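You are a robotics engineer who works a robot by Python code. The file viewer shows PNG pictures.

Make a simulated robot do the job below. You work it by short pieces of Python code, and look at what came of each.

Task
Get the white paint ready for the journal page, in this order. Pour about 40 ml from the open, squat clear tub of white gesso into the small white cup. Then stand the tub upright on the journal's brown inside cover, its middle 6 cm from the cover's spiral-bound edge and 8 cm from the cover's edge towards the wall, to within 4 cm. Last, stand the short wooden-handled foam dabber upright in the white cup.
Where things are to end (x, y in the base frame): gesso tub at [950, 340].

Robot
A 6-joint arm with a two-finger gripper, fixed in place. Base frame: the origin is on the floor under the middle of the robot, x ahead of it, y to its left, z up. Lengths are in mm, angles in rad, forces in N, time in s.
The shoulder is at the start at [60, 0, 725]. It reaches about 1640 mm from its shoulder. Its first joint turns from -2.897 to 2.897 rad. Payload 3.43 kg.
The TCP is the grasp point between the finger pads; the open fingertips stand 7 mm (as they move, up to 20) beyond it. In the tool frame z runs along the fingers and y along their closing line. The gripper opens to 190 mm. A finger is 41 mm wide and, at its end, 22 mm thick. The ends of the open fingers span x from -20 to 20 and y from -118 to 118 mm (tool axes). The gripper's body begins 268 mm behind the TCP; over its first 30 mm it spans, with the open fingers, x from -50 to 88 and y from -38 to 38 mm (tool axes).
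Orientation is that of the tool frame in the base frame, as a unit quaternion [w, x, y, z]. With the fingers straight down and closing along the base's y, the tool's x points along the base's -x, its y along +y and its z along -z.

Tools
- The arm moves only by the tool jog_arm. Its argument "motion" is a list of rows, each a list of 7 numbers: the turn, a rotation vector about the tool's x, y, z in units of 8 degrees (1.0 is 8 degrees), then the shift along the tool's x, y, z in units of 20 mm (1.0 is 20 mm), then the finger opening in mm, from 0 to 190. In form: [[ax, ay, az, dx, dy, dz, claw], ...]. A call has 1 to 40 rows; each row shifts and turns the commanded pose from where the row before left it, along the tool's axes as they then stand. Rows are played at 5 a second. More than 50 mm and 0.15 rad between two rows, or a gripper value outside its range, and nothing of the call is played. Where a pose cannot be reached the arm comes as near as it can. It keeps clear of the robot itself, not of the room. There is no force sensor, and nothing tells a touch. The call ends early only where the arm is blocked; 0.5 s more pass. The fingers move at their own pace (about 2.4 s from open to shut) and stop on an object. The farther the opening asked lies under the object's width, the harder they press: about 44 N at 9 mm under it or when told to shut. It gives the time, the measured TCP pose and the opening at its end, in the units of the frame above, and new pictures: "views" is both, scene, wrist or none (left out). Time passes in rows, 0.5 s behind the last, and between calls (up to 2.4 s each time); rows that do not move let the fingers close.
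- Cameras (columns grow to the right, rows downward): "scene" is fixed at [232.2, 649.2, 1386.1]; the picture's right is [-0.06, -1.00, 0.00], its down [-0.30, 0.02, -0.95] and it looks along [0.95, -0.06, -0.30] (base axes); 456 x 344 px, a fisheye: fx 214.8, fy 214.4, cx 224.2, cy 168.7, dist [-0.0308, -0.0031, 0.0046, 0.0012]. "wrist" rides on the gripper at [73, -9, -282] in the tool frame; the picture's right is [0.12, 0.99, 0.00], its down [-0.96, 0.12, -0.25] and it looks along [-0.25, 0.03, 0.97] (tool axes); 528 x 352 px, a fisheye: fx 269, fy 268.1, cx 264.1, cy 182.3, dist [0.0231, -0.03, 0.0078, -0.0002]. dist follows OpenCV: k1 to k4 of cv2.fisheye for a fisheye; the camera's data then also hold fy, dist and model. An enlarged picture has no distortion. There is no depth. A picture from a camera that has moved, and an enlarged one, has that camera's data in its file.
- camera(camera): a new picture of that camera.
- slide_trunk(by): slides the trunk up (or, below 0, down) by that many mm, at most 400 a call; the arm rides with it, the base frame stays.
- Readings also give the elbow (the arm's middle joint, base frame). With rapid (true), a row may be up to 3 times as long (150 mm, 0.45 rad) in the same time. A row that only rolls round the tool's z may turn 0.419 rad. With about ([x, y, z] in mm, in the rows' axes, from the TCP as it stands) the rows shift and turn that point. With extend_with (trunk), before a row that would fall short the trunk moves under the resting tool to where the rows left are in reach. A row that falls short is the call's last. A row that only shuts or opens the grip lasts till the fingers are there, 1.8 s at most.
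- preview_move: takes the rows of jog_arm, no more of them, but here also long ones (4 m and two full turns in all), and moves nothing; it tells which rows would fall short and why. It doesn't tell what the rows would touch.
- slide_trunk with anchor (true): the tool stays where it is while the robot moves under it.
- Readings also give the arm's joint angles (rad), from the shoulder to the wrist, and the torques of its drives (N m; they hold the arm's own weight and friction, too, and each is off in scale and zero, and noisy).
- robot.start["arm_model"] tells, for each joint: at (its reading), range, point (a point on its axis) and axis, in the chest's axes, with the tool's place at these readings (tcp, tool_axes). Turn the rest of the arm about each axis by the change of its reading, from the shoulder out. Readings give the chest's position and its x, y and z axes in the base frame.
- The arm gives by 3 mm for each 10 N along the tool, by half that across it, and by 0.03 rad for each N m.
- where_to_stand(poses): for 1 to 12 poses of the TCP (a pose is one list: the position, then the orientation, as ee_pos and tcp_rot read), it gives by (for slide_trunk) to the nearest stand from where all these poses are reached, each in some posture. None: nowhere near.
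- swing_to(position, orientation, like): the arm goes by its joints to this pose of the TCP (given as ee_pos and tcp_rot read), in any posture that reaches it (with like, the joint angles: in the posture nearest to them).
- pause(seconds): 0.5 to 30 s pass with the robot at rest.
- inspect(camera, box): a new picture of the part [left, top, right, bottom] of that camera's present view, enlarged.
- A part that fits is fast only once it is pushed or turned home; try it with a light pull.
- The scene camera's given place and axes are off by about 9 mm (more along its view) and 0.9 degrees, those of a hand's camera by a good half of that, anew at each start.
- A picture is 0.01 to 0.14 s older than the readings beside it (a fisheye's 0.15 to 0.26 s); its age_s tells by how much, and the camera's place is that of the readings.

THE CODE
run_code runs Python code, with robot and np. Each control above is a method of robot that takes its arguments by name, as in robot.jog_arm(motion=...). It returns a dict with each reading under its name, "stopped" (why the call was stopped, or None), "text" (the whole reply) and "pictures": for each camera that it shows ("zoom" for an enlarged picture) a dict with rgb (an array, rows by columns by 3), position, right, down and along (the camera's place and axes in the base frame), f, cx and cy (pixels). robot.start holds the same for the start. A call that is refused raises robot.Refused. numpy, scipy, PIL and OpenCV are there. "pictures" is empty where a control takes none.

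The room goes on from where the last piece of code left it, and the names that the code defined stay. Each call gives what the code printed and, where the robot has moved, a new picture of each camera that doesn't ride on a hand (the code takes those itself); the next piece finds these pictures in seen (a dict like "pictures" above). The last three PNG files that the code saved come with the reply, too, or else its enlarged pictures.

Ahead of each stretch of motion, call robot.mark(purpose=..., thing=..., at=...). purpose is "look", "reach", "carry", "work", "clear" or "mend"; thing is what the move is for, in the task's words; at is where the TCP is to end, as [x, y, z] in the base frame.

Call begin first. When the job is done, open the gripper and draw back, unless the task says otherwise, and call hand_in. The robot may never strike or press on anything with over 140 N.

Request:
begin()

```text
The code runs in /workdir/runs/start0.
t: 0.0
ee_pos: [847.2, 71.1, 1111.7]
tcp_rot: [0.0, -0.001, 1.0, 0.0]
grip_width: 190.0
joint angles: [-0.091, 0.374, 0.0, 0.97, 0.0, 1.798, 0.091]
joint torques: [-3.02, -54.16, 0.69, -16.81, -0.97, 0.4, 0.27]
elbow: [361.3, 27.3, 1366.1]
trunk travel left (down, up): [-100.0, 140.0]
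chest position: [0.4, -0.4, 724.6]
chest axes: [[1.0, 0.0, -0.0001], [0.0, 1.0, -0.0001], [0.0001, 0.0001, 1.0]]
at 0 s; pictures: scene
```

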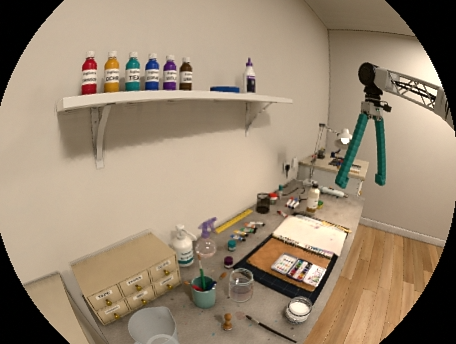

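```python
print(robot.start.keys())
print(robot.start['arm_model'])
print(robot.start['text'])
for k,v in robot.start['pictures'].items(): print(k,{a:b for a,b in v.items() if a!='rgb'})
from PIL import Image
w=robot.camera(camera='wrist')
print(w['text'])
for k,v in w['pictures'].items(): print(k,{a:b for a,b in v.items() if a!='rgb'})
Image.fromarray(w['pictures']['wrist']['rgb']).resize((1056,704),Image.LANCZOS).save('w0.png')
z=robot.inspect(camera='scene',box=[120,190,360,344])
for k,v in z['pictures'].items(): print(k,{a:b for a,b in v.items() if a!='rgb'}, v['rgb'].shape)
Image.fromarray(z['pictures']['zoom']['rgb']).save('z0.png')
```

```text
dict_keys(['stopped', 'text', 't', 'ee_pos', 'tcp_rot', 'grip_width', 'joint angles', 'joint torques', 'elbow', 'trunk travel left (down, up)', 'chest position', 'chest axes', 'pictures', 'arm_model'])
{'at': [-0.09076, 0.37333, 0.0, 0.9711, 0.0, 1.79699, 0.09076], 'range': [[-2.86234, 2.86234], [-1.46608, 2.05949], [0.0, 0.0], [0.03491, 2.56563], [-2.86234, 2.86234], [-2.00713, 2.00713], [-3.00197, 3.00197]], 'point': [[60.0, 0.0, -214.3], [59.9, -0.1, 0.1], [137.0, 6.9, 197.8], [361.1, 27.3, 641.6], [509.6, 40.8, 724.8], [847.7, 71.6, 803.0], [847.7, 71.6, 733.0]], 'axis': [[0.0001, 0.0001, -1.0], [-0.0906, 0.9959, 0.0001], [0.0, 0.0, 0.0], [-0.0906, 0.9959, 0.0001], [0.9705, 0.0883, 0.2244], [-0.0906, 0.9959, 0.0], [0.0, 0.0, -1.0]], 'slides': [False, False, False, False, False, False, False], 'tcp': [847.7, 71.6, 388.0], 'tool_axes': [[-1.0, 0.0001, 0.0], [0.0001, 1.0, 0.0], [0.0, 0.0, -1.0]]}
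t: 0.0
ee_pos: [847.2, 71.1, 1111.7]
tcp_rot: [0.0, -0.001, 1.0, 0.0]
grip_width: 190.0
joint angles: [-0.091, 0.374, 0.0, 0.97, 0.0, 1.798, 0.091]
joint torques: [-3.02, -54.16, 0.69, -16.81, -0.97, 0.4, 0.27]
elbow: [361.3, 27.3, 1366.1]
trunk travel left (down, up): [-100.0, 140.0]
chest position: [0.4, -0.4, 724.6]
chest axes: [[1.0, 0.0, -0.0001], [0.0, 1.0, -0.0001], [0.0001, 0.0001, 1.0]]
scene {'position': array([ 232.2,  649.2, 1386.1]), 'right': array([-0.0625, -0.998 ,  0.    ]), 'down': array([-0.303 ,  0.019 , -0.9528]), 'along': array([ 0.9509, -0.0595, -0.3036]), 'f': 214.8, 'cx': 224.2, 'cy': 168.7, 'fy': 214.4, 'dist': array([-0.0308, -0.0031,  0.0046,  0.0012]), 'model': 'fisheye', 'age_s': 0.236}
wrist {'position': array([ 774.5,   61.8, 1393.3]), 'right': array([-0.1183,  0.993 , -0.0024]), 'down': array([0.9621, 0.1153, 0.247 ]), 'along': array([ 0.2455,  0.0269, -0.969 ]), 'f': 269.0, 'cx': 264.1, 'cy': 182.3, 'fy': 268.1, 'dist': array([ 0.0231, -0.03  ,  0.0078, -0.0002]), 'model': 'fisheye', 'age_s': 0.174}
taken
wrist {'position': array([ 774.5,   61.8, 1393.3]), 'right': array([-0.1183,  0.993 , -0.0024]), 'down': array([0.9621, 0.1153, 0.247 ]), 'along': array([ 0.2455,  0.0269, -0.969 ]), 'f': 269.0, 'cx': 264.1, 'cy': 182.3, 'fy': 268.1, 'dist': array([ 0.0231, -0.03  ,  0.0078, -0.0002]), 'model': 'fisheye', 'age_s': 0.174}
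zoom {'position': array([ 232.2,  649.2, 1386.1]), 'right': array([-0.0625, -0.998 ,  0.    ]), 'down': array([-0.303 ,  0.019 , -0.9528]), 'along': array([ 0.9509, -0.0595, -0.3036]), 'f': 244.8, 'cx': 184.9, 'cy': 40.5, 'age_s': 0.236} (456, 456, 3)
at 0 s; pictures: w0.png, z0.png
```

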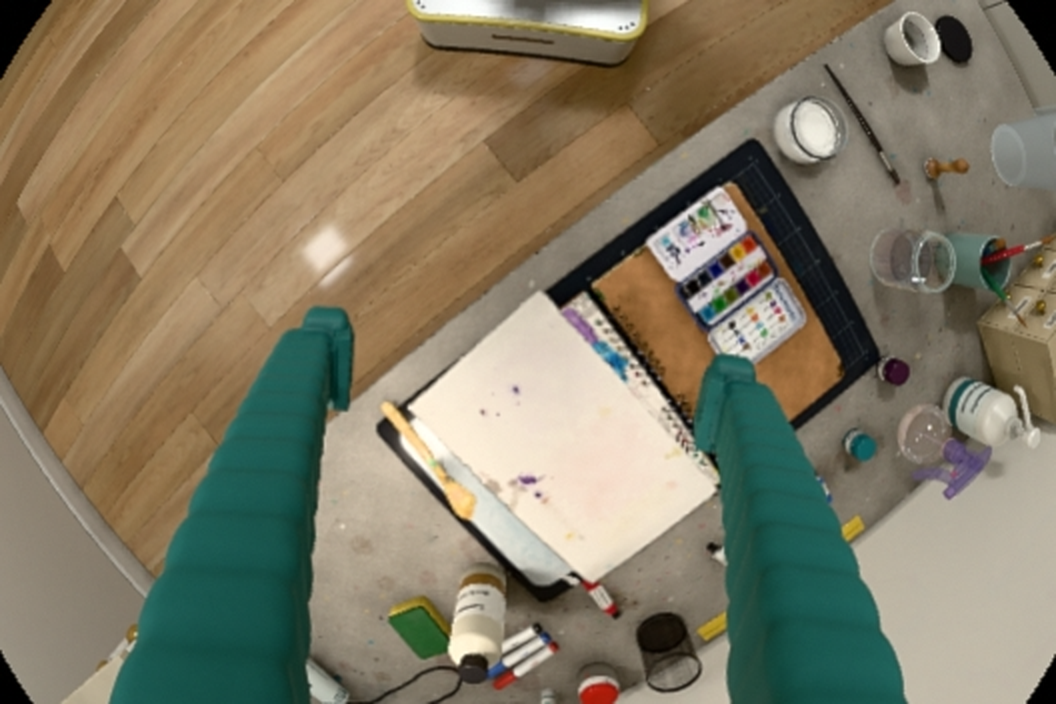

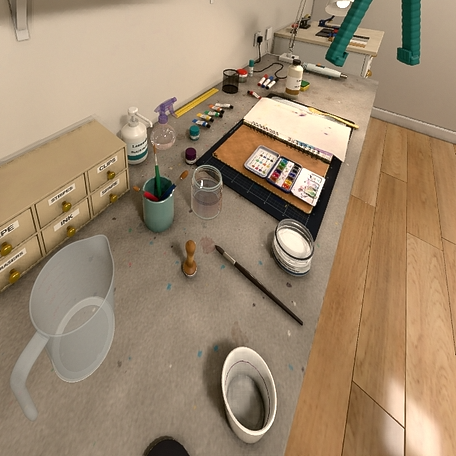

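```python
import cv2, pickle
def show(p,name,s=2):
    im=Image.fromarray(p['rgb']); im=im.resize((im.width*s,im.height*s),Image.LANCZOS); im.save(name)
def zoom(cam,box,name,s=2):
    z=robot.inspect(camera=cam,box=box)['pictures']['zoom']
    show(z,name,s); print(name,z['rgb'].shape,z['f'],z['cx'],z['cy'])
    return z
def ray(p,u,v):
    x=(u-p['cx'])/p['f']; y=(v-p['cy'])/p.get('fy',p['f'])
    if p.get('model')=='fisheye':
        rd=np.hypot(x,y); k=p['dist']; th=rd
        for i in range(30):
            th=rd/(1+k[0]*th**2+k[1]*th**4+k[2]*th**6+k[3]*th**8)
        d=np.array([x/rd*np.sin(th),y/rd*np.sin(th),np.cos(th)])
    else:
        d=np.array([x,y,1.]); d/=np.linalg.norm(d)
    R=np.array([p['right'],p['down'],p['along']]).T
    d=R@d
    return np.array(p['position'],float), d/np.linalg.norm(d)
def proj(p,P):
    P=np.atleast_2d(np.array(P,float))
    R=np.array([p['right'],p['down'],p['along']])
    c=(P-np.array(p['position']))@R.T
    if p.get('model')=='fisheye':
        r=np.hypot(c[:,0],c[:,1]); th=np.arctan2(r,c[:,2]); k=p['dist']
        rd=th*(1+k[0]*th**2+k[1]*th**4+k[2]*th**6+k[3]*th**8)
        x=c[:,0]/r*rd; y=c[:,1]/r*rd
    else:
        x=c[:,0]/c[:,2]; y=c[:,1]/c[:,2]
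    return np.stack([x*p['f']+p['cx'],y*p.get('fy',p['f'])+p['cy']],1)
def onz(p,u,v,z):
    o,d=ray(p,u,v); return o+d*(z-o[2])/d[2]
def tri(*rs):
    A=np.zeros((3,3));b=np.zeros(3)
    for o,d in rs:
        M=np.eye(3)-np.outer(d,d);A+=M;b+=M@o
    P=np.linalg.solve(A,b)
    return P,[float(np.linalg.norm(np.cross(P-o,d))) for o,d in rs]
W0=w['pictures']['wrist']; S0=robot.start['pictures']['scene']
zw1=zoom('wrist',[370,0,500,110],'a.png')
zs1=zoom('scene',[270,280,330,340],'b.png')
zs2=zoom('scene',[200,290,260,344],'c.png')
```

```text
a.png (528, 528, 3) 447.7 -190.2 607.2
b.png (456, 456, 3) 714.4 -128.9 -421.0
c.png (456, 456, 3) 951.2 192.0 -612.1
at 0 s; pictures: a.png, b.png, c.png
```

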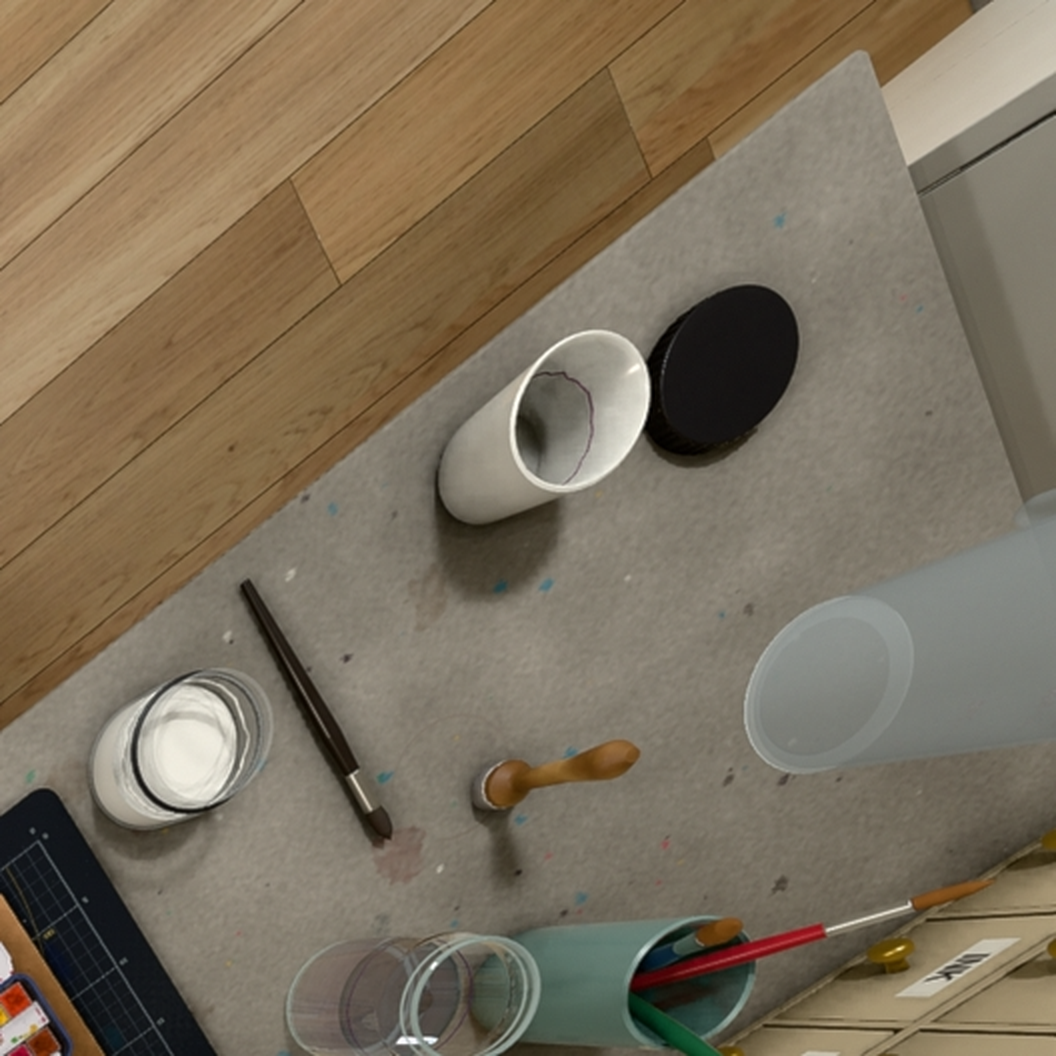

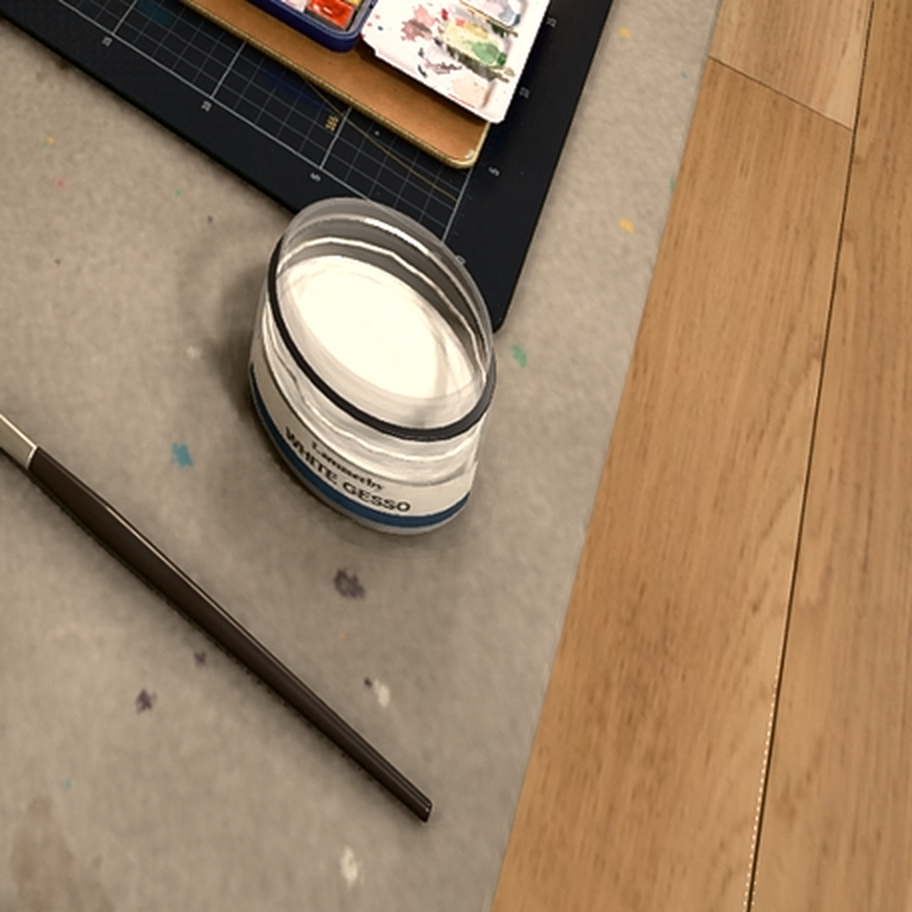

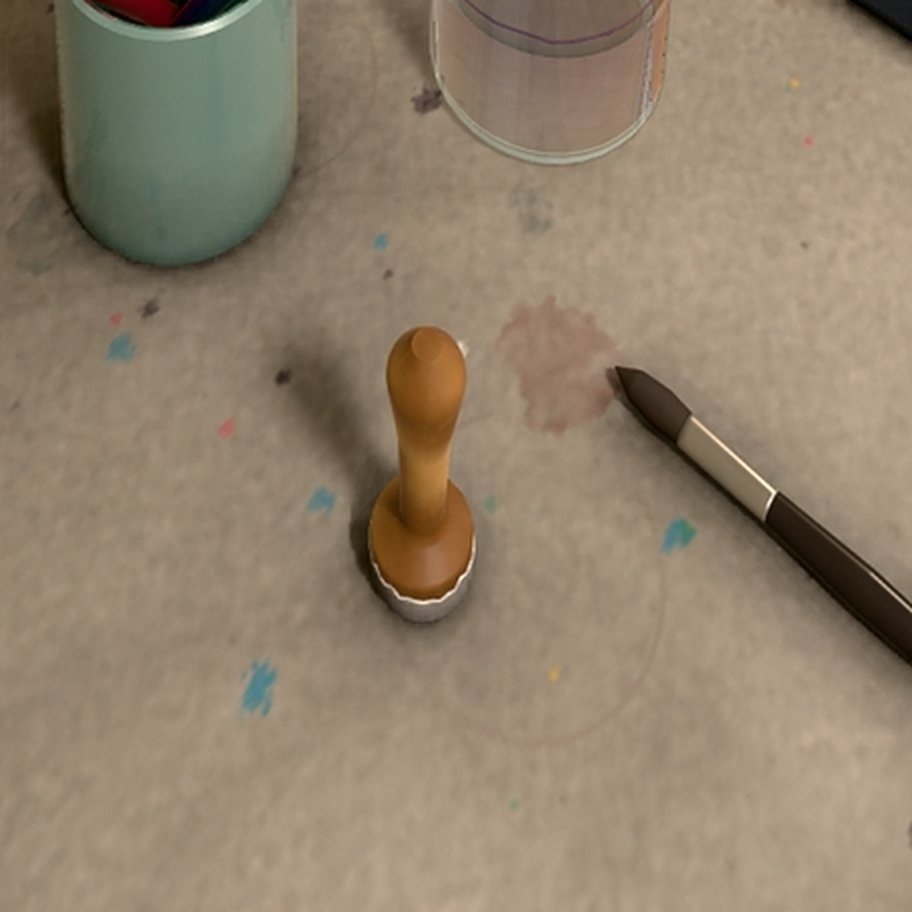

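```python
def r2(p,U,V,s=2): return ray(p,(U+.5)/s-.5,(V+.5)/s-.5)
def o2(p,U,V,z,s=2): return onz(p,(U+.5)/s-.5,(V+.5)/s-.5,z)
np.set_printoptions(precision=1,suppress=True)
for n,a,(p,b) in [('teal',(385,776),(zs2,(679,534))),('teal',(385,776),(zs1,(181,453))),('tip',(388,838),(zs2,(614,368))),('end',(246,582),(zs1,(427,812))),
  ('dabtop',(632,752),(zs2,(425,345))),('pink',(666,844),(zs2,(226,429))),('white',(290,574),(zs1,(349,864))),('green',(31,776),(zs1,(519,353))),('teal2',(571,751),(zs2,(258,686))),('dark',(517,872),(zs2,(283,377))),('teal3',(582,898),(zs2,(120,347)))]:
    print(n,*tri(r2(zw1,*a),r2(p,*b)))
zw2=zoom('wrist',[280,60,440,220],'a.png')
zs3=zoom('scene',[230,215,350,320],'b.png')
zs4=zoom('scene',[200,300,320,344],'c.png')
```

```text
teal [584.  543.1 753.4] [1.8732626402279566, 1.8732626402275925]
teal [581.7 487.2 801.5] [22.906474083212757, 22.906474083212824]
tip [622.4 554.  759.2] [2.9743869968351375, 2.9743869968352676]
end [487.2 417.9 756.3] [0.5782550158174768, 0.5782550158175194]
dabtop [581.4 614.7 838.3] [2.8943570936301684, 2.894357093630264]
pink [605.4 678.4 798.2] [13.81063086338798, 13.810630863388281]
white [478.6 446.2 752.9] [1.1422362584585726, 1.1422362584586487]
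green [611.6 312.1 755.1] [1.5866274716971005, 1.5866274716968443]
teal2 [556.1 660.  753.3] [3.5033926523369234, 3.5033926523370202]
dark [630.8 653.  751.8] [2.909151137212558, 2.9091511372126884]
teal3 [641.7 702.4 752.3] [3.067415924652233, 3.067415924652019]
a.png (528, 528, 3) 681.9 -40.7 405.8
b.png (456, 456, 3) 536.7 -14.9 -114.6
c.png (456, 456, 3) 547.9 83.9 -309.8
at 0 s; pictures: a.png, b.png, c.png
```

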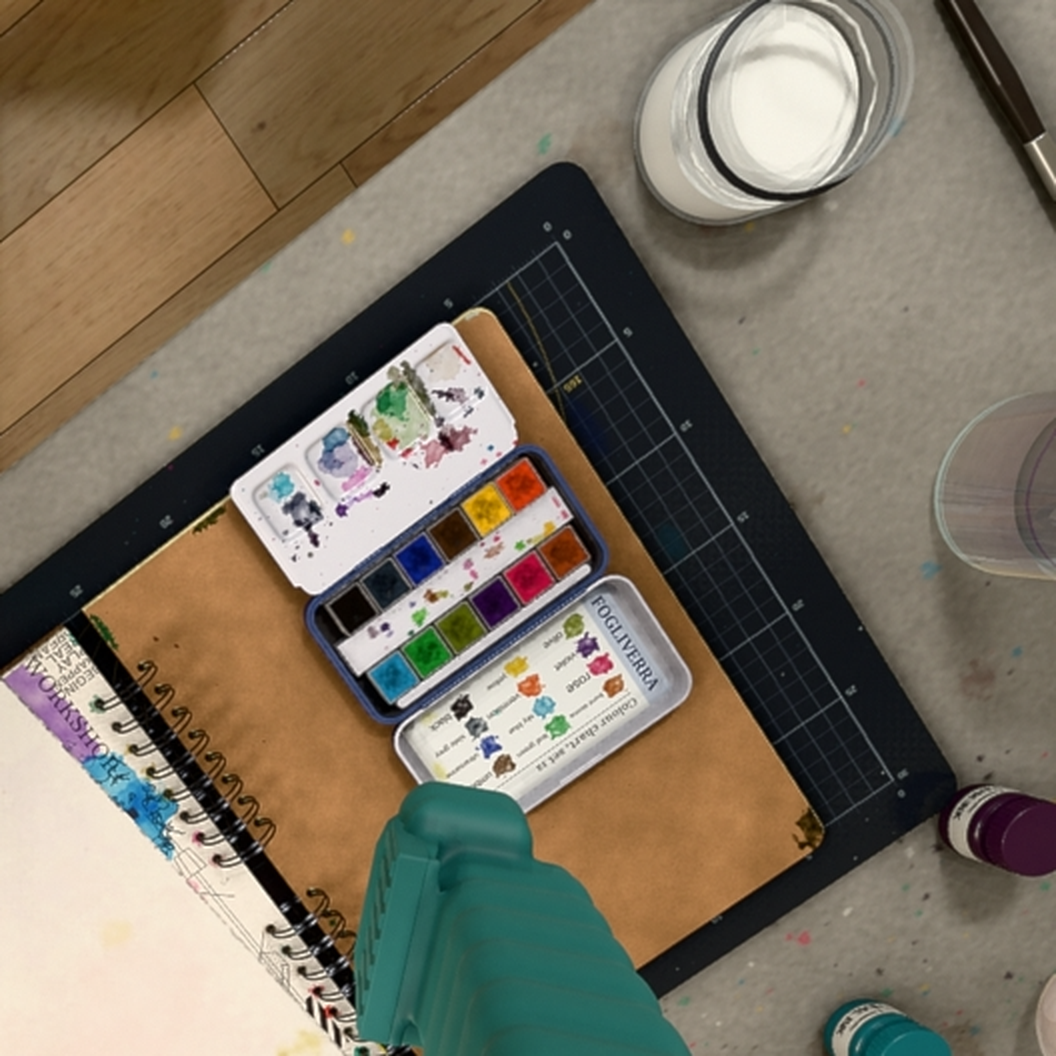

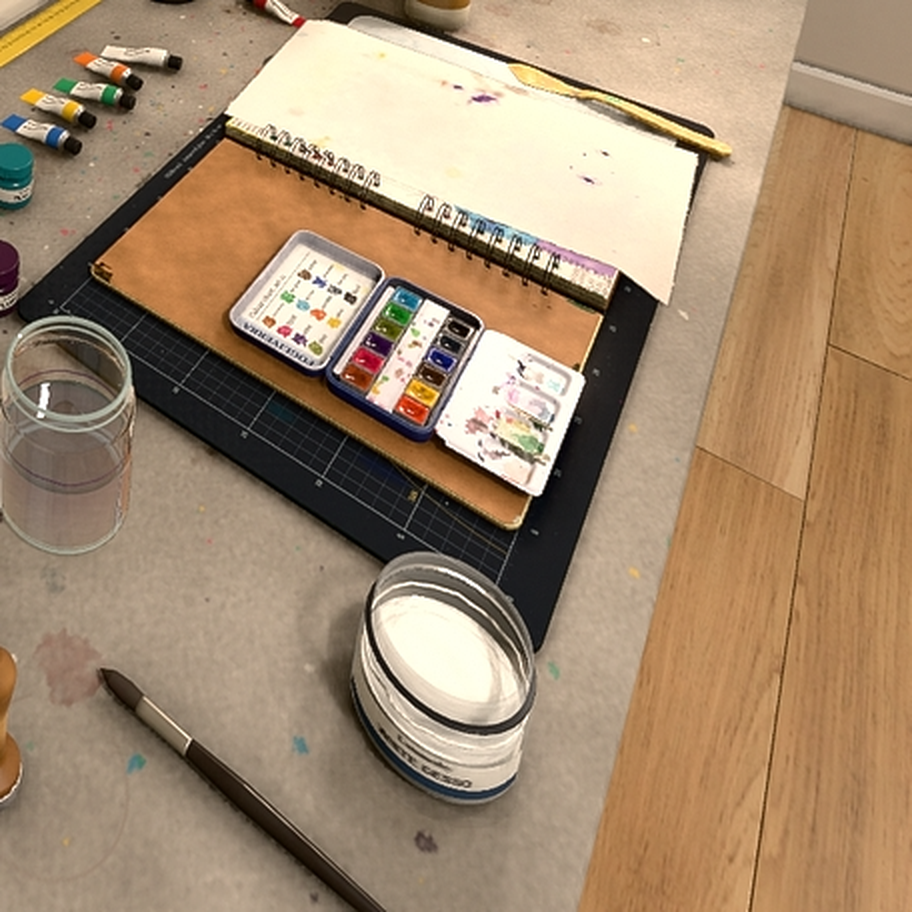

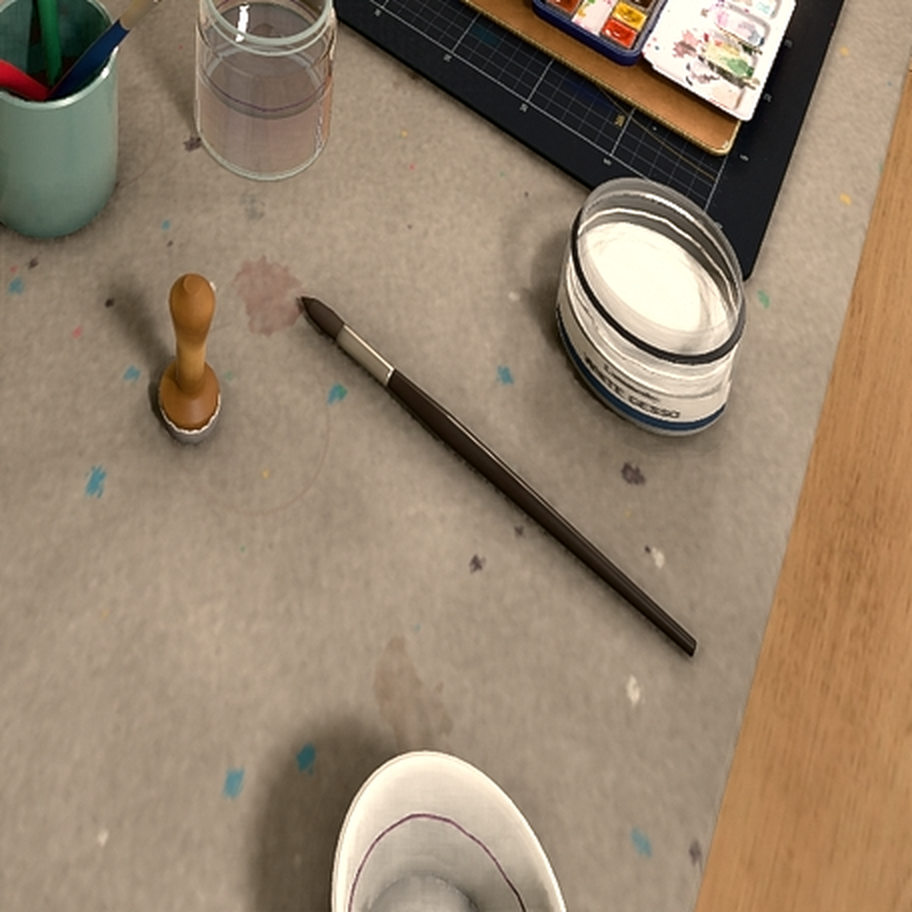

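```python
zw3=zoom('wrist',[380,42,430,88],'a.png')
zw4=zoom('wrist',[436,0,490,40],'b.png')
Z0=z['pictures']['zoom']
im=Image.fromarray(Z0['rgb']).crop((190,326,320,456)).resize((1040,1040),Image.LANCZOS); im.save('c.png')
```

```text
a.png (528, 528, 3) 1679.2 -804.0 1157.2
b.png (528, 528, 3) 841.5 -703.8 1054.5
at 0 s; pictures: a.png, b.png, c.png
```

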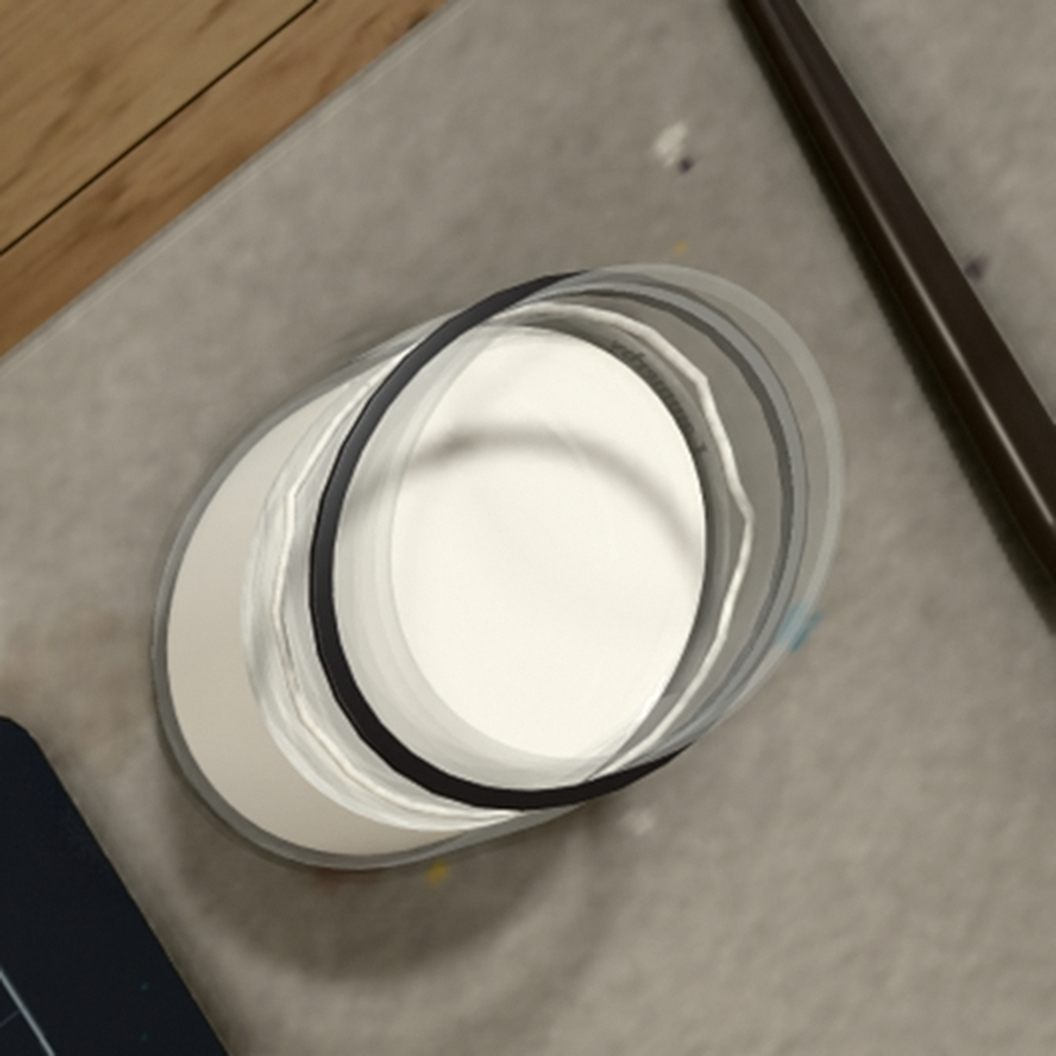

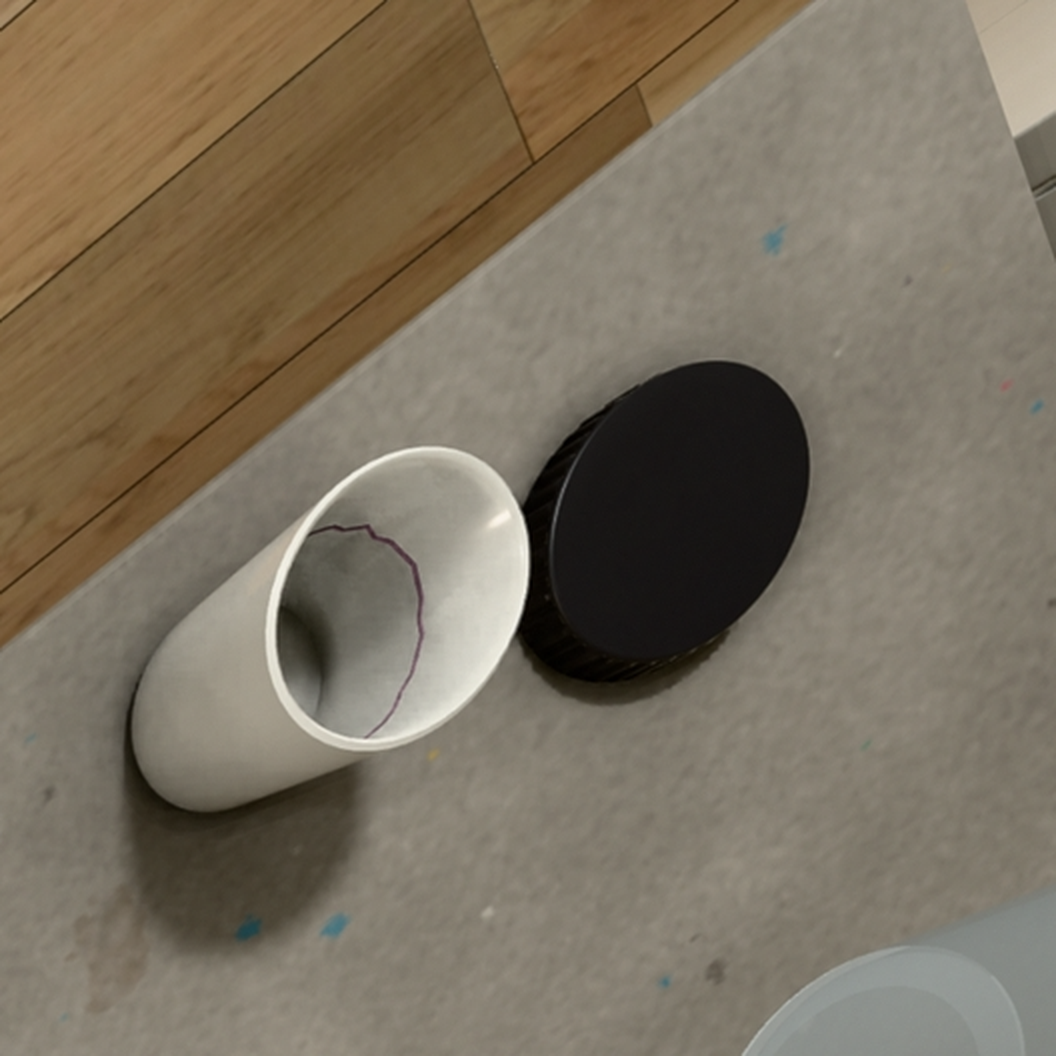

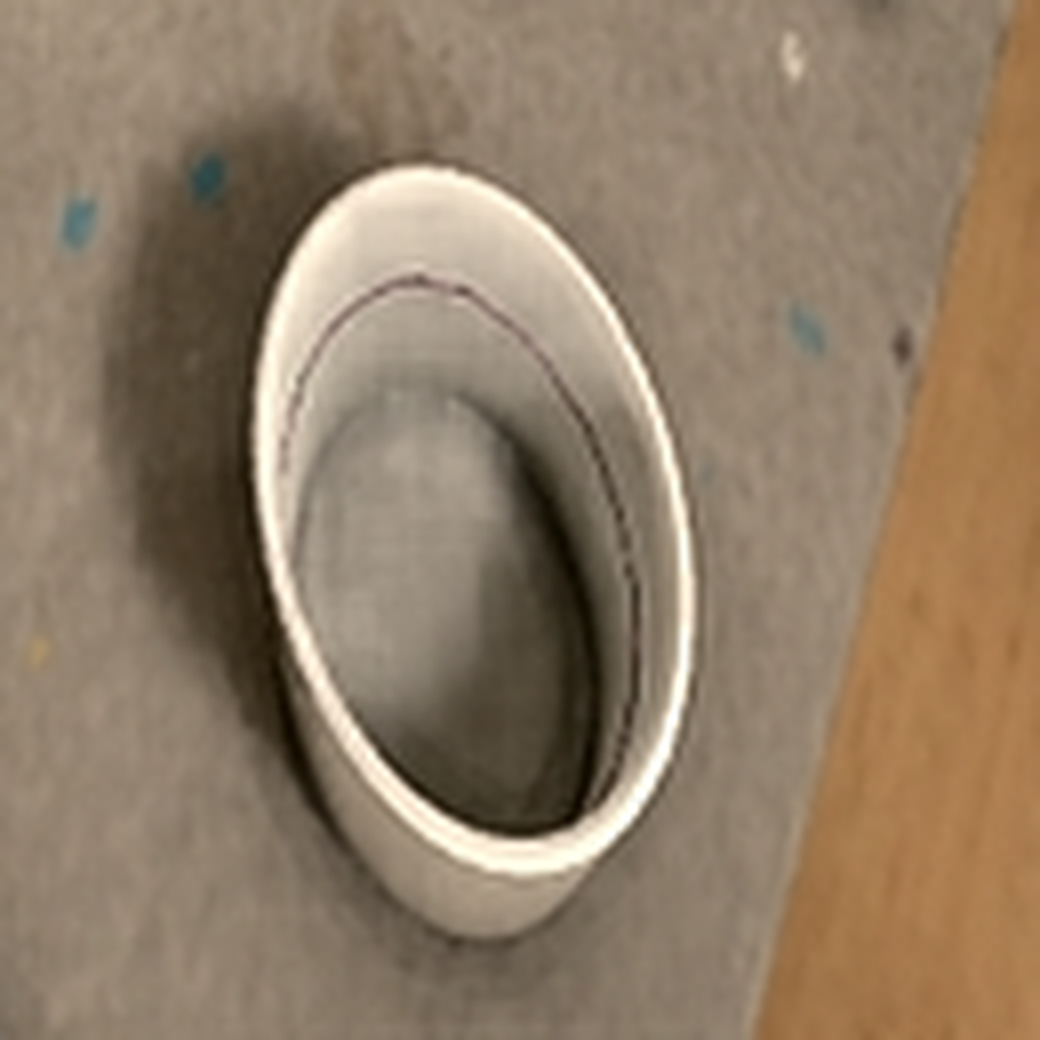

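```python
from scipy.optimize import least_squares
def circ_at(rays,z):
    P=np.array([o+d*(z-o[2])/d[2] for o,d in rays])[:,:2]
    A=np.c_[2*P,np.ones(len(P))]; b=(P**2).sum(1); s=np.linalg.lstsq(A,b,rcond=None)[0]
    r=np.sqrt(s[2]+s[0]**2+s[1]**2)
    return s[:2],r,np.std(np.linalg.norm(P-s[:2],axis=1))
cupw=[r2(zw4,*p) for p in [(430,447),(380,457),(330,492),(290,550),(266,630),(275,690),(310,735),(365,751),(420,738),(470,697),(510,640),(529,560),(520,505),(480,460)]]
cups=[ray(Z0,190+(U+.5)/8-.5,326+(V+.5)/8-.5) for U,V in [(420,164),(330,200),(272,300),(252,440),(275,590),(330,730),(420,840),(520,874),(620,840),(680,730),(695,600),(675,460),(620,320),(530,210)]]
for zz in [805,810,815,820,825,830]:
    print(zz,circ_at(cupw,zz),circ_at(cups,zz))
cupb=[r2(zw4,*p) for p in [(150,660),(132,720),(145,775),(175,803),(210,812)]]
print('base',circ_at(cupb,754))
ringw=[r2(zw3,*p) for p in [(580,272),(500,293),(420,345),(350,435),(312,560),(320,660),(365,745),(440,797),(530,810),(620,790),(690,748)]]
rings=[r2(zs1,*p) for p in [(270,255),(268,290),(285,345),(330,400),(380,430),(430,441),(470,431),(492,400),(495,370)]]
for zz in [795,800,805,810,815]:
    print(zz,circ_at(ringw,zz),circ_at(rings,zz))
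basew=[r2(zw3,*p) for p in [(210,465),(170,545),(152,650),(170,745),(220,815),(290,858),(360,870)]]
print('tub base',circ_at(basew,754))
zs5=zoom('scene',[282,294,316,326],'a.png')
```

```text
805 (array([407.9, 549. ]), np.float64(37.29386203553152), np.float64(0.3169468060639481)) (array([410.9, 547. ]), np.float64(38.47130468377066), np.float64(0.20030453836092157))
810 (array([411. , 544.9]), np.float64(36.97689907415545), np.float64(0.31425305452506325)) (array([409.4, 547.8]), np.float64(38.14028330463798), np.float64(0.1985810437957631))
815 (array([414.1, 540.7]), np.float64(36.65993611277631), np.float64(0.3115593029861846)) (array([407.8, 548.7]), np.float64(37.80926192548688), np.float64(0.19685754923064003))
820 (array([417.2, 536.6]), np.float64(36.34297315139882), np.float64(0.30886555144730315)) (array([406.3, 549.6]), np.float64(37.47824054635569), np.float64(0.19513405466548278))
825 (array([420.3, 532.4]), np.float64(36.02601019003515), np.float64(0.3061717999084265)) (array([404.7, 550.5]), np.float64(37.14721916720578), np.float64(0.19341056010035224))
830 (array([423.5, 528.3]), np.float64(35.70904722865387), np.float64(0.3034780483695458)) (array([403.2, 551.4]), np.float64(36.81619778807696), np.float64(0.19168706553520057))
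base (array([408.3, 548.4]), np.float64(30.69652269812941), np.float64(0.1757135369768045))
795 (array([591.1, 391.6]), np.float64(39.77900360194533), np.float64(0.15129885192442513)) (array([603.7, 381.3]), np.float64(40.490975025133096), np.float64(0.3452870082052353))
800 (array([592.7, 388.9]), np.float64(39.44657001010279), np.float64(0.15003444567396787)) (array([600.6, 383.5]), np.float64(40.14846973815383), np.float64(0.34236629252088957))
805 (array([594.2, 386.1]), np.float64(39.11413641826139), np.float64(0.14877003942347763)) (array([597.5, 385.8]), np.float64(39.80596445118884), np.float64(0.33944557683654725))
810 (array([595.7, 383.3]), np.float64(38.78170282640126), np.float64(0.14750563317299958)) (array([594.3, 388.1]), np.float64(39.463459164200174), np.float64(0.3365248611521733))
815 (array([597.3, 380.6]), np.float64(38.44926923455182), np.float64(0.14624122692253597)) (array([591.2, 390.3]), np.float64(39.12095387722885), np.float64(0.3336041454678372))
tub base (array([591.8, 388.7]), np.float64(41.82494774831892), np.float64(0.1161362247197566))
a.png (456, 456, 3) 1388.0 -406.9 -962.3
at 0 s; pictures: a.png
```

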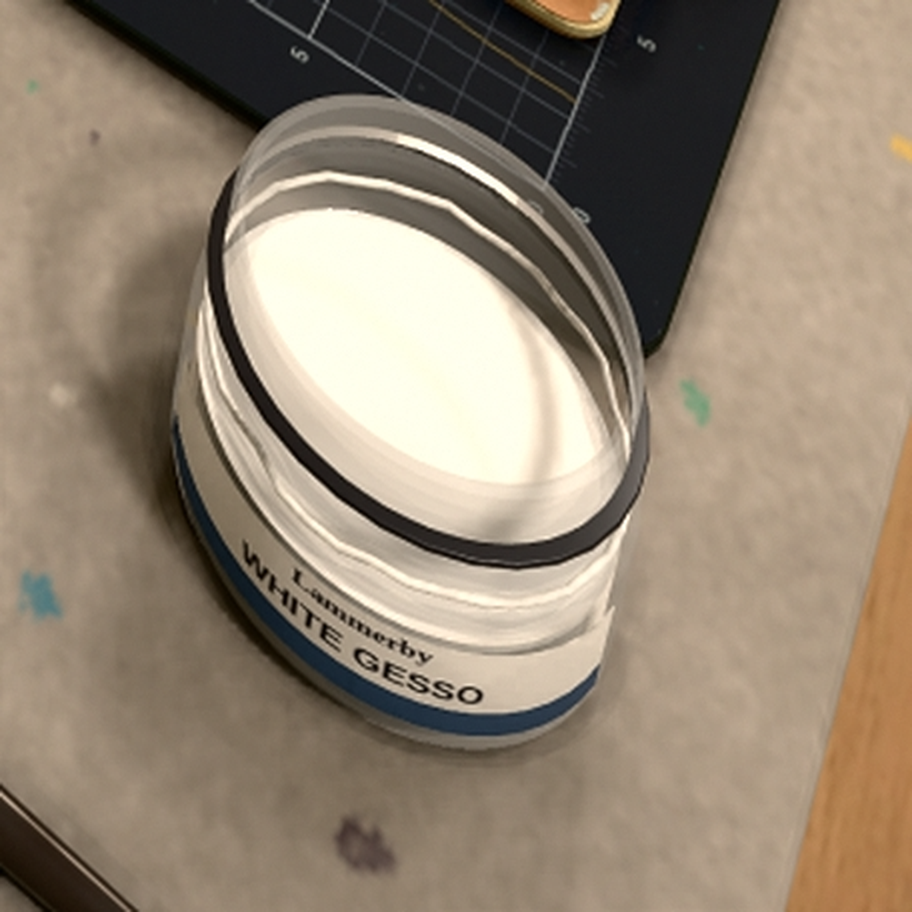

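```python
zg=zoom('scene',[310,60,450,200],'a.png')
zg2=zoom('scene',[330,145,395,200],'b.png')
zg3=zoom('wrist',[130,140,200,220],'c.png')
for n,p in [('c0',(487,305)),('c1',(84,609)),('c2',(828,842)),('edge',(636,973)),('lidA',(392,740)),('lidB',(692,685)),('lidC',(525,812))]:
    print(n,o2(zw2,*p,760))
for n,p in [('c0',(518,533)),('c1',(604,313)),('c2',(88,270)),('c3',(224,139))]:
    print(n,o2(zs3,*p,760))
for n,p in [('lid',(300,229)),('lid',(228,320)),('lid',(384,272))]:
    print(n,o2(zs3,*p,772))
print('desk edge',o2(zw1,0,730,753),o2(zw1,862,48,753))
```

```text
a.png (456, 456, 3) 189.1 50.3 405.4
b.png (456, 456, 3) 869.8 -471.3 206.7
c.png (528, 528, 3) 1614.7 901.0 279.0
c0 [678.2 298.9 760. ]
c1 [829.8 143.5 760. ]
c2 [897.7 515.3 760. ]
edge [974.2 440.3 760. ]
lidA [873.5 297.1 760. ]
lidB [831.1 430.9 760. ]
lidC [900.4 367.4 760. ]
c0 [682.1 294.6 760. ]
c1 [839.7 139.4 760. ]
c2 [906.1 515.2 760. ]
c3 [1059.4  362.5  760. ]
lid [926.5 339.9 772. ]
lid [838.8 424.7 772. ]
lid [877.  292.2 772. ]
desk edge [585.6 285.6 753. ] [194.5 682.2 753. ]
at 0 s; pictures: a.png, b.png, c.png
```

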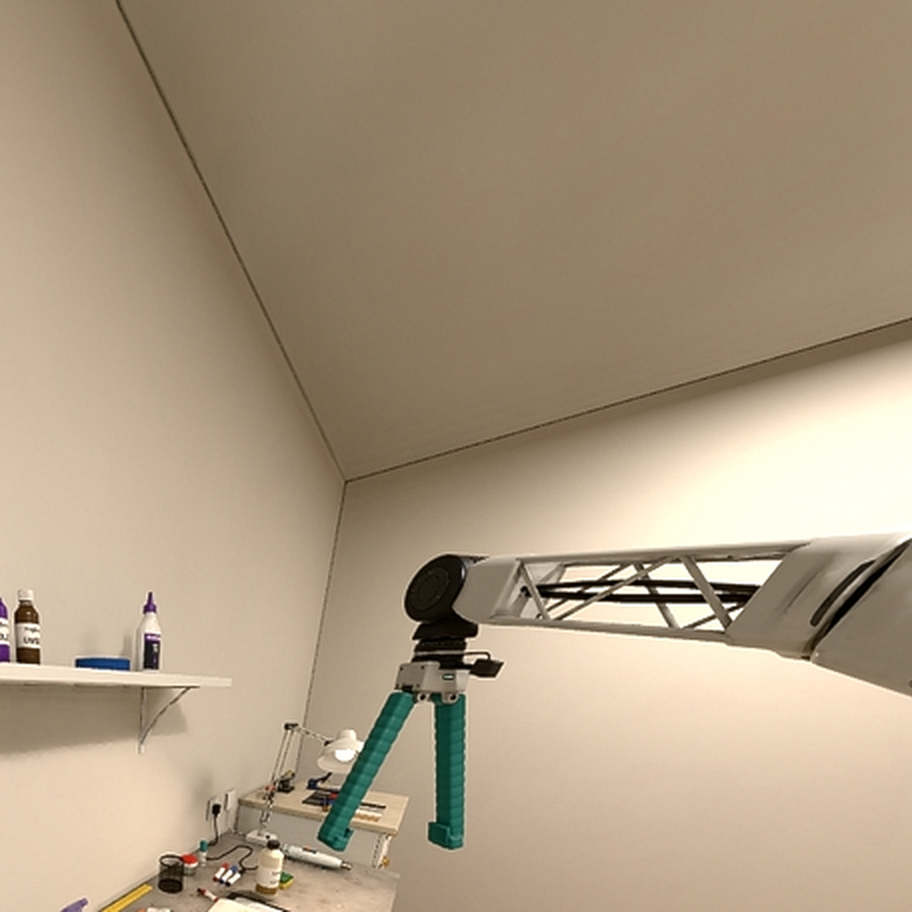

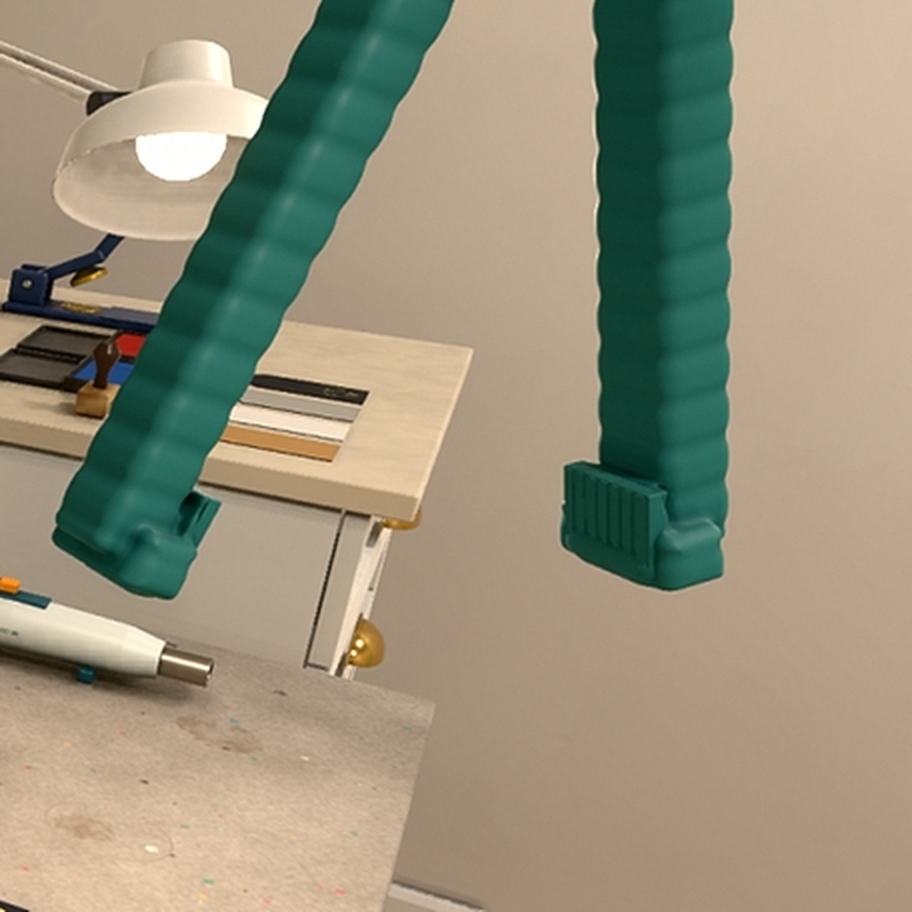

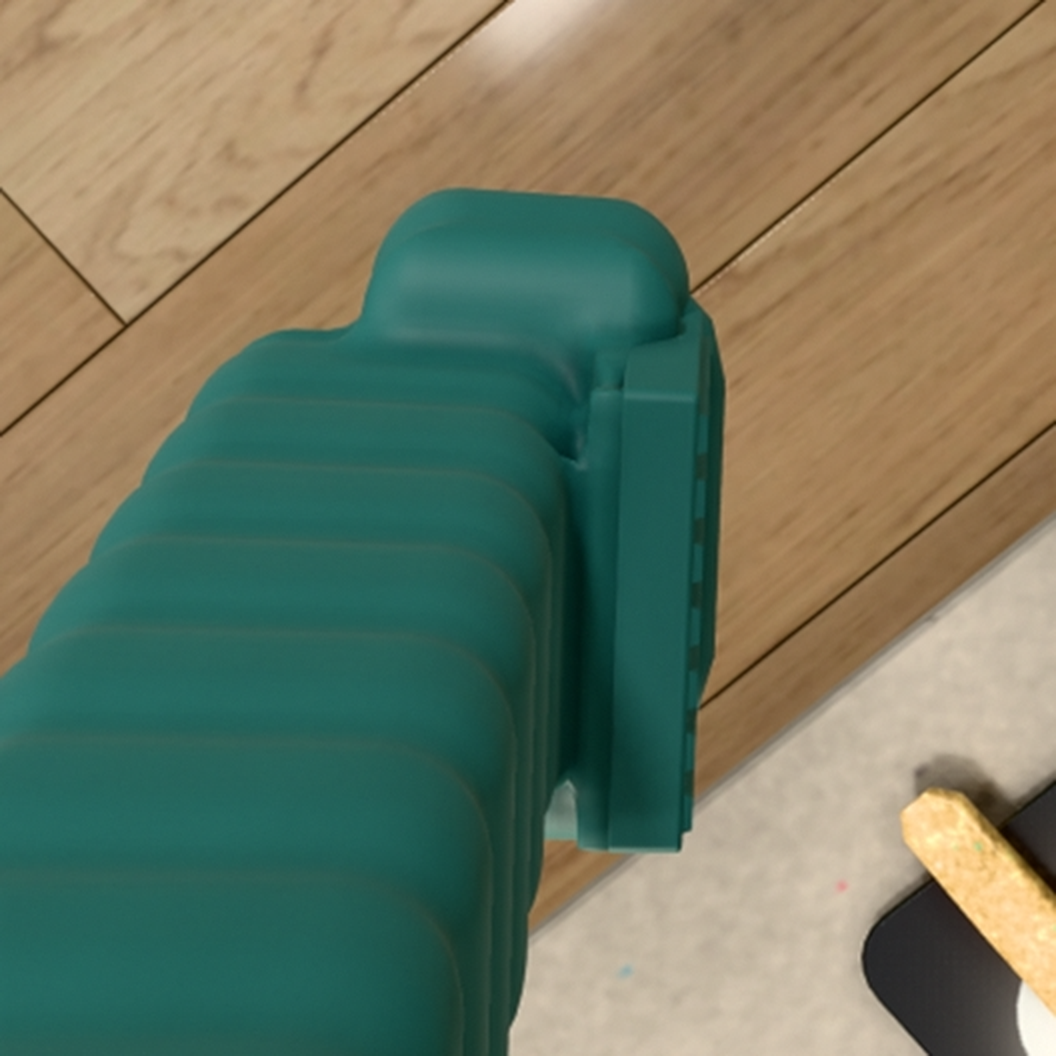

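```python
from scipy.spatial.transform import Rotation as Rot
def grab(cam,box): return robot.inspect(camera=cam,box=box)['pictures']['zoom']
WT=[grab('wrist',[x,y,x+88,y+88]) for x in (176,242,308,374,440) for y in (0,66,132,198,264)]
ST=[grab('scene',[x,y,x+60,y+60]) for x in (160,205,250,295) for y in (194,239,284)]
def ortho(tiles,x0,x1,y0,y1,z,res=1.0,adj=None):
    xs=np.arange(x0,x1,res); ys=np.arange(y1,y0,-res)
    X,Y=np.meshgrid(xs,ys); P=np.c_[X.ravel(),Y.ravel(),np.full(X.size,z)]
    out=np.zeros(X.shape+(3,),np.uint8); best=np.full(X.shape,-1e9)
    for t in tiles:
        if adj is not None: t=adj(t)
        uv=proj(t,P).astype(np.float32); H,Wd=t['rgb'].shape[:2]
        u=uv[:,0].reshape(X.shape); v=uv[:,1].reshape(X.shape)
        m=np.minimum(np.minimum(u,Wd-1-u),np.minimum(v,H-1-v))
        sc=np.where(m>1,m*t['f'],-1e10)
        im=cv2.remap(t['rgb'],u,v,cv2.INTER_CUBIC)
        k=sc>best; out[k]=im[k]; best[k]=sc[k]
    return out
OW=ortho(WT,300,1300,-150,850,753); OS=ortho(ST+[zs4,Z0],300,1300,-150,850,753)
Image.fromarray(OW).save('a.png'); Image.fromarray(OS).save('b.png')
```

```text
at 0 s; pictures: a.png, b.png
```

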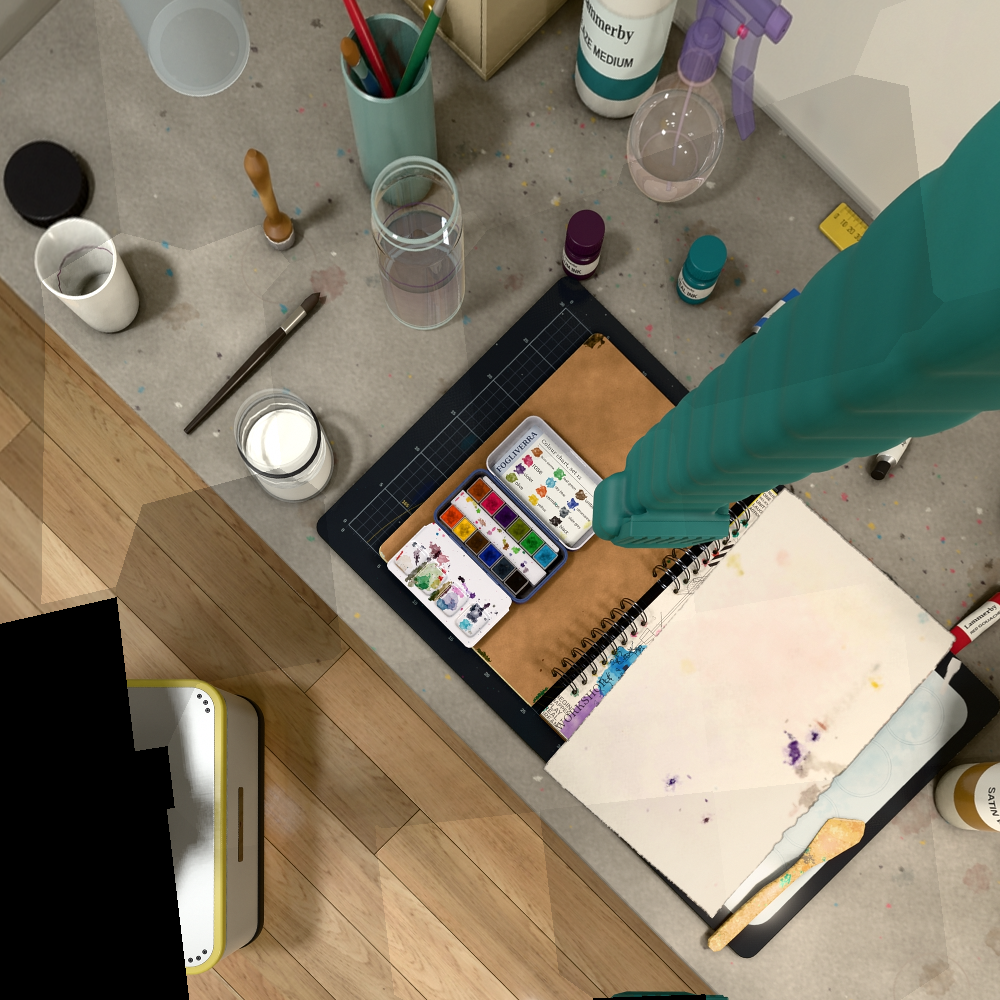

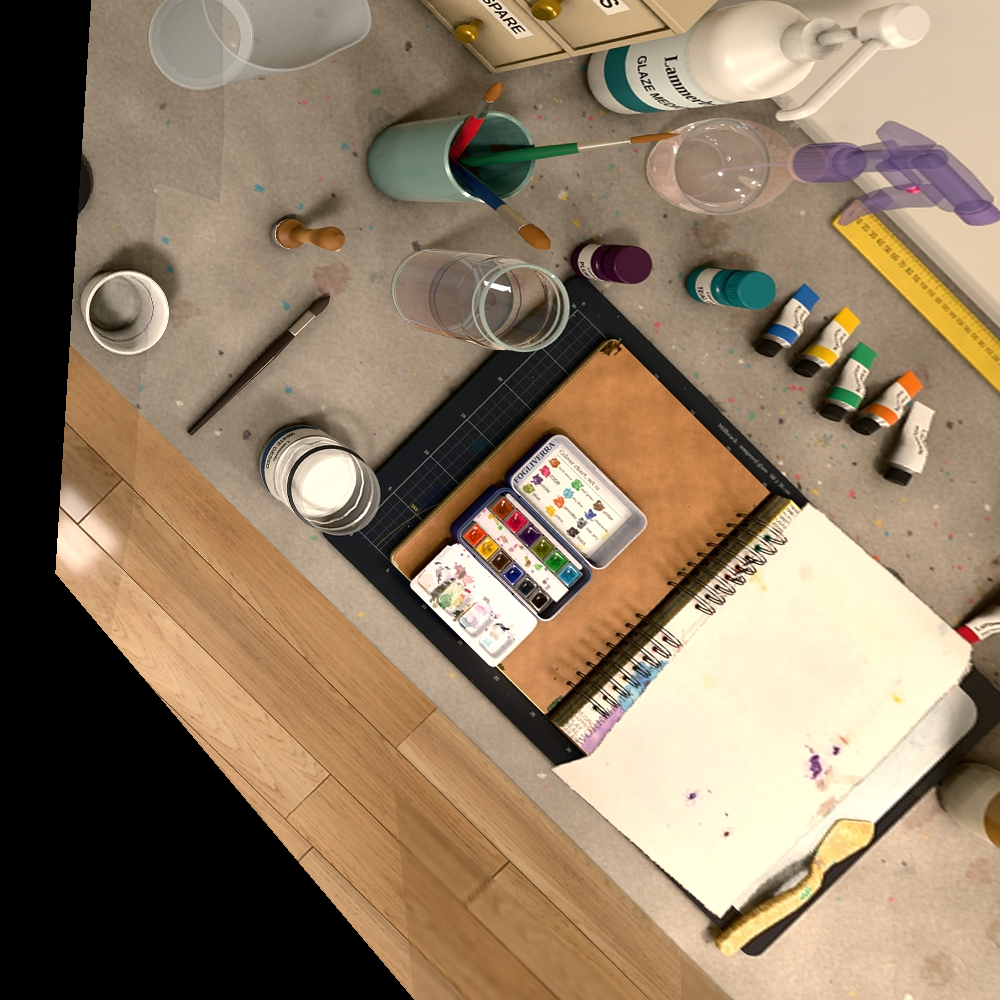

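```python
def hp(im,s1=1.0,s2=8):
    g=im.astype(np.float32); g=np.log(g+10)
    return cv2.GaussianBlur(g,(0,0),s1)-cv2.GaussianBlur(g,(0,0),s2)
def match(A,B,x0,y1,res,half=18,srch=16,step=20,thr=0.7):
    a=hp(A);b=hp(B);out=[]
    for r in range(half+srch,A.shape[0]-half-srch,step):
        for c in range(half+srch,A.shape[1]-half-srch,step):
            t=a[r-half:r+half+1,c-half:c+half+1]
            if t.std()<0.008 or (A[r-half:r+half+1,c-half:c+half+1].sum(2)==0).any(): continue
            m=cv2.matchTemplate(b[r-half-srch:r+half+srch+1,c-half-srch:c+half+srch+1],t,cv2.TM_CCOEFF_NORMED)
            _,mx,_,(j,i)=cv2.minMaxLoc(m)
            if mx<thr or min(i,j)==0 or max(i,j)==2*srch: continue
            mm=m.copy(); mm[max(0,i-4):i+5,max(0,j-4):j+5]=-1
            if mm.max()>mx-0.15: continue
            dj=0.5*(m[i,j-1]-m[i,j+1])/(m[i,j-1]-2*m[i,j]+m[i,j+1]); di=0.5*(m[i-1,j]-m[i+1,j])/(m[i-1,j]-2*m[i,j]+m[i+1,j])
            out.append([x0+c*res,y1-r*res,x0+(c+j+dj-srch)*res,y1-(r+i+di-srch)*res,mx])
    return np.array(out)
M=match(OW,OS,300,850,1.0,thr=0.65)
print(len(M))
vis=OW.copy()
for m in M:
    p=(int(m[0]-300),int(850-m[1])); q=(int(m[0]-300+3*(m[2]-m[0])),int(850-m[1]-3*(m[3]-m[1])))
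    cv2.circle(vis,p,2,(255,0,0),-1); cv2.line(vis,p,q,(255,255,0),1)
Image.fromarray(vis).save('a.png')
WT2=WT+[grab('wrist',[x,y,x+88,y+88]) for x in (44,110) for y in (0,66,132)]
ST2=ST+[grab('scene',[x,y,x+60,y+60]) for x in (330,370) for y in (220,252,284)]
FW=ortho(WT2,300,2100,-1100,700,0,2.0); FS=ortho(ST2,300,2100,-1100,700,0,2.0)
Image.fromarray(FW).save('b.png'); Image.fromarray(FS).save('c.png')
```

```text
196
at 0 s; pictures: a.png, b.png, c.png
```

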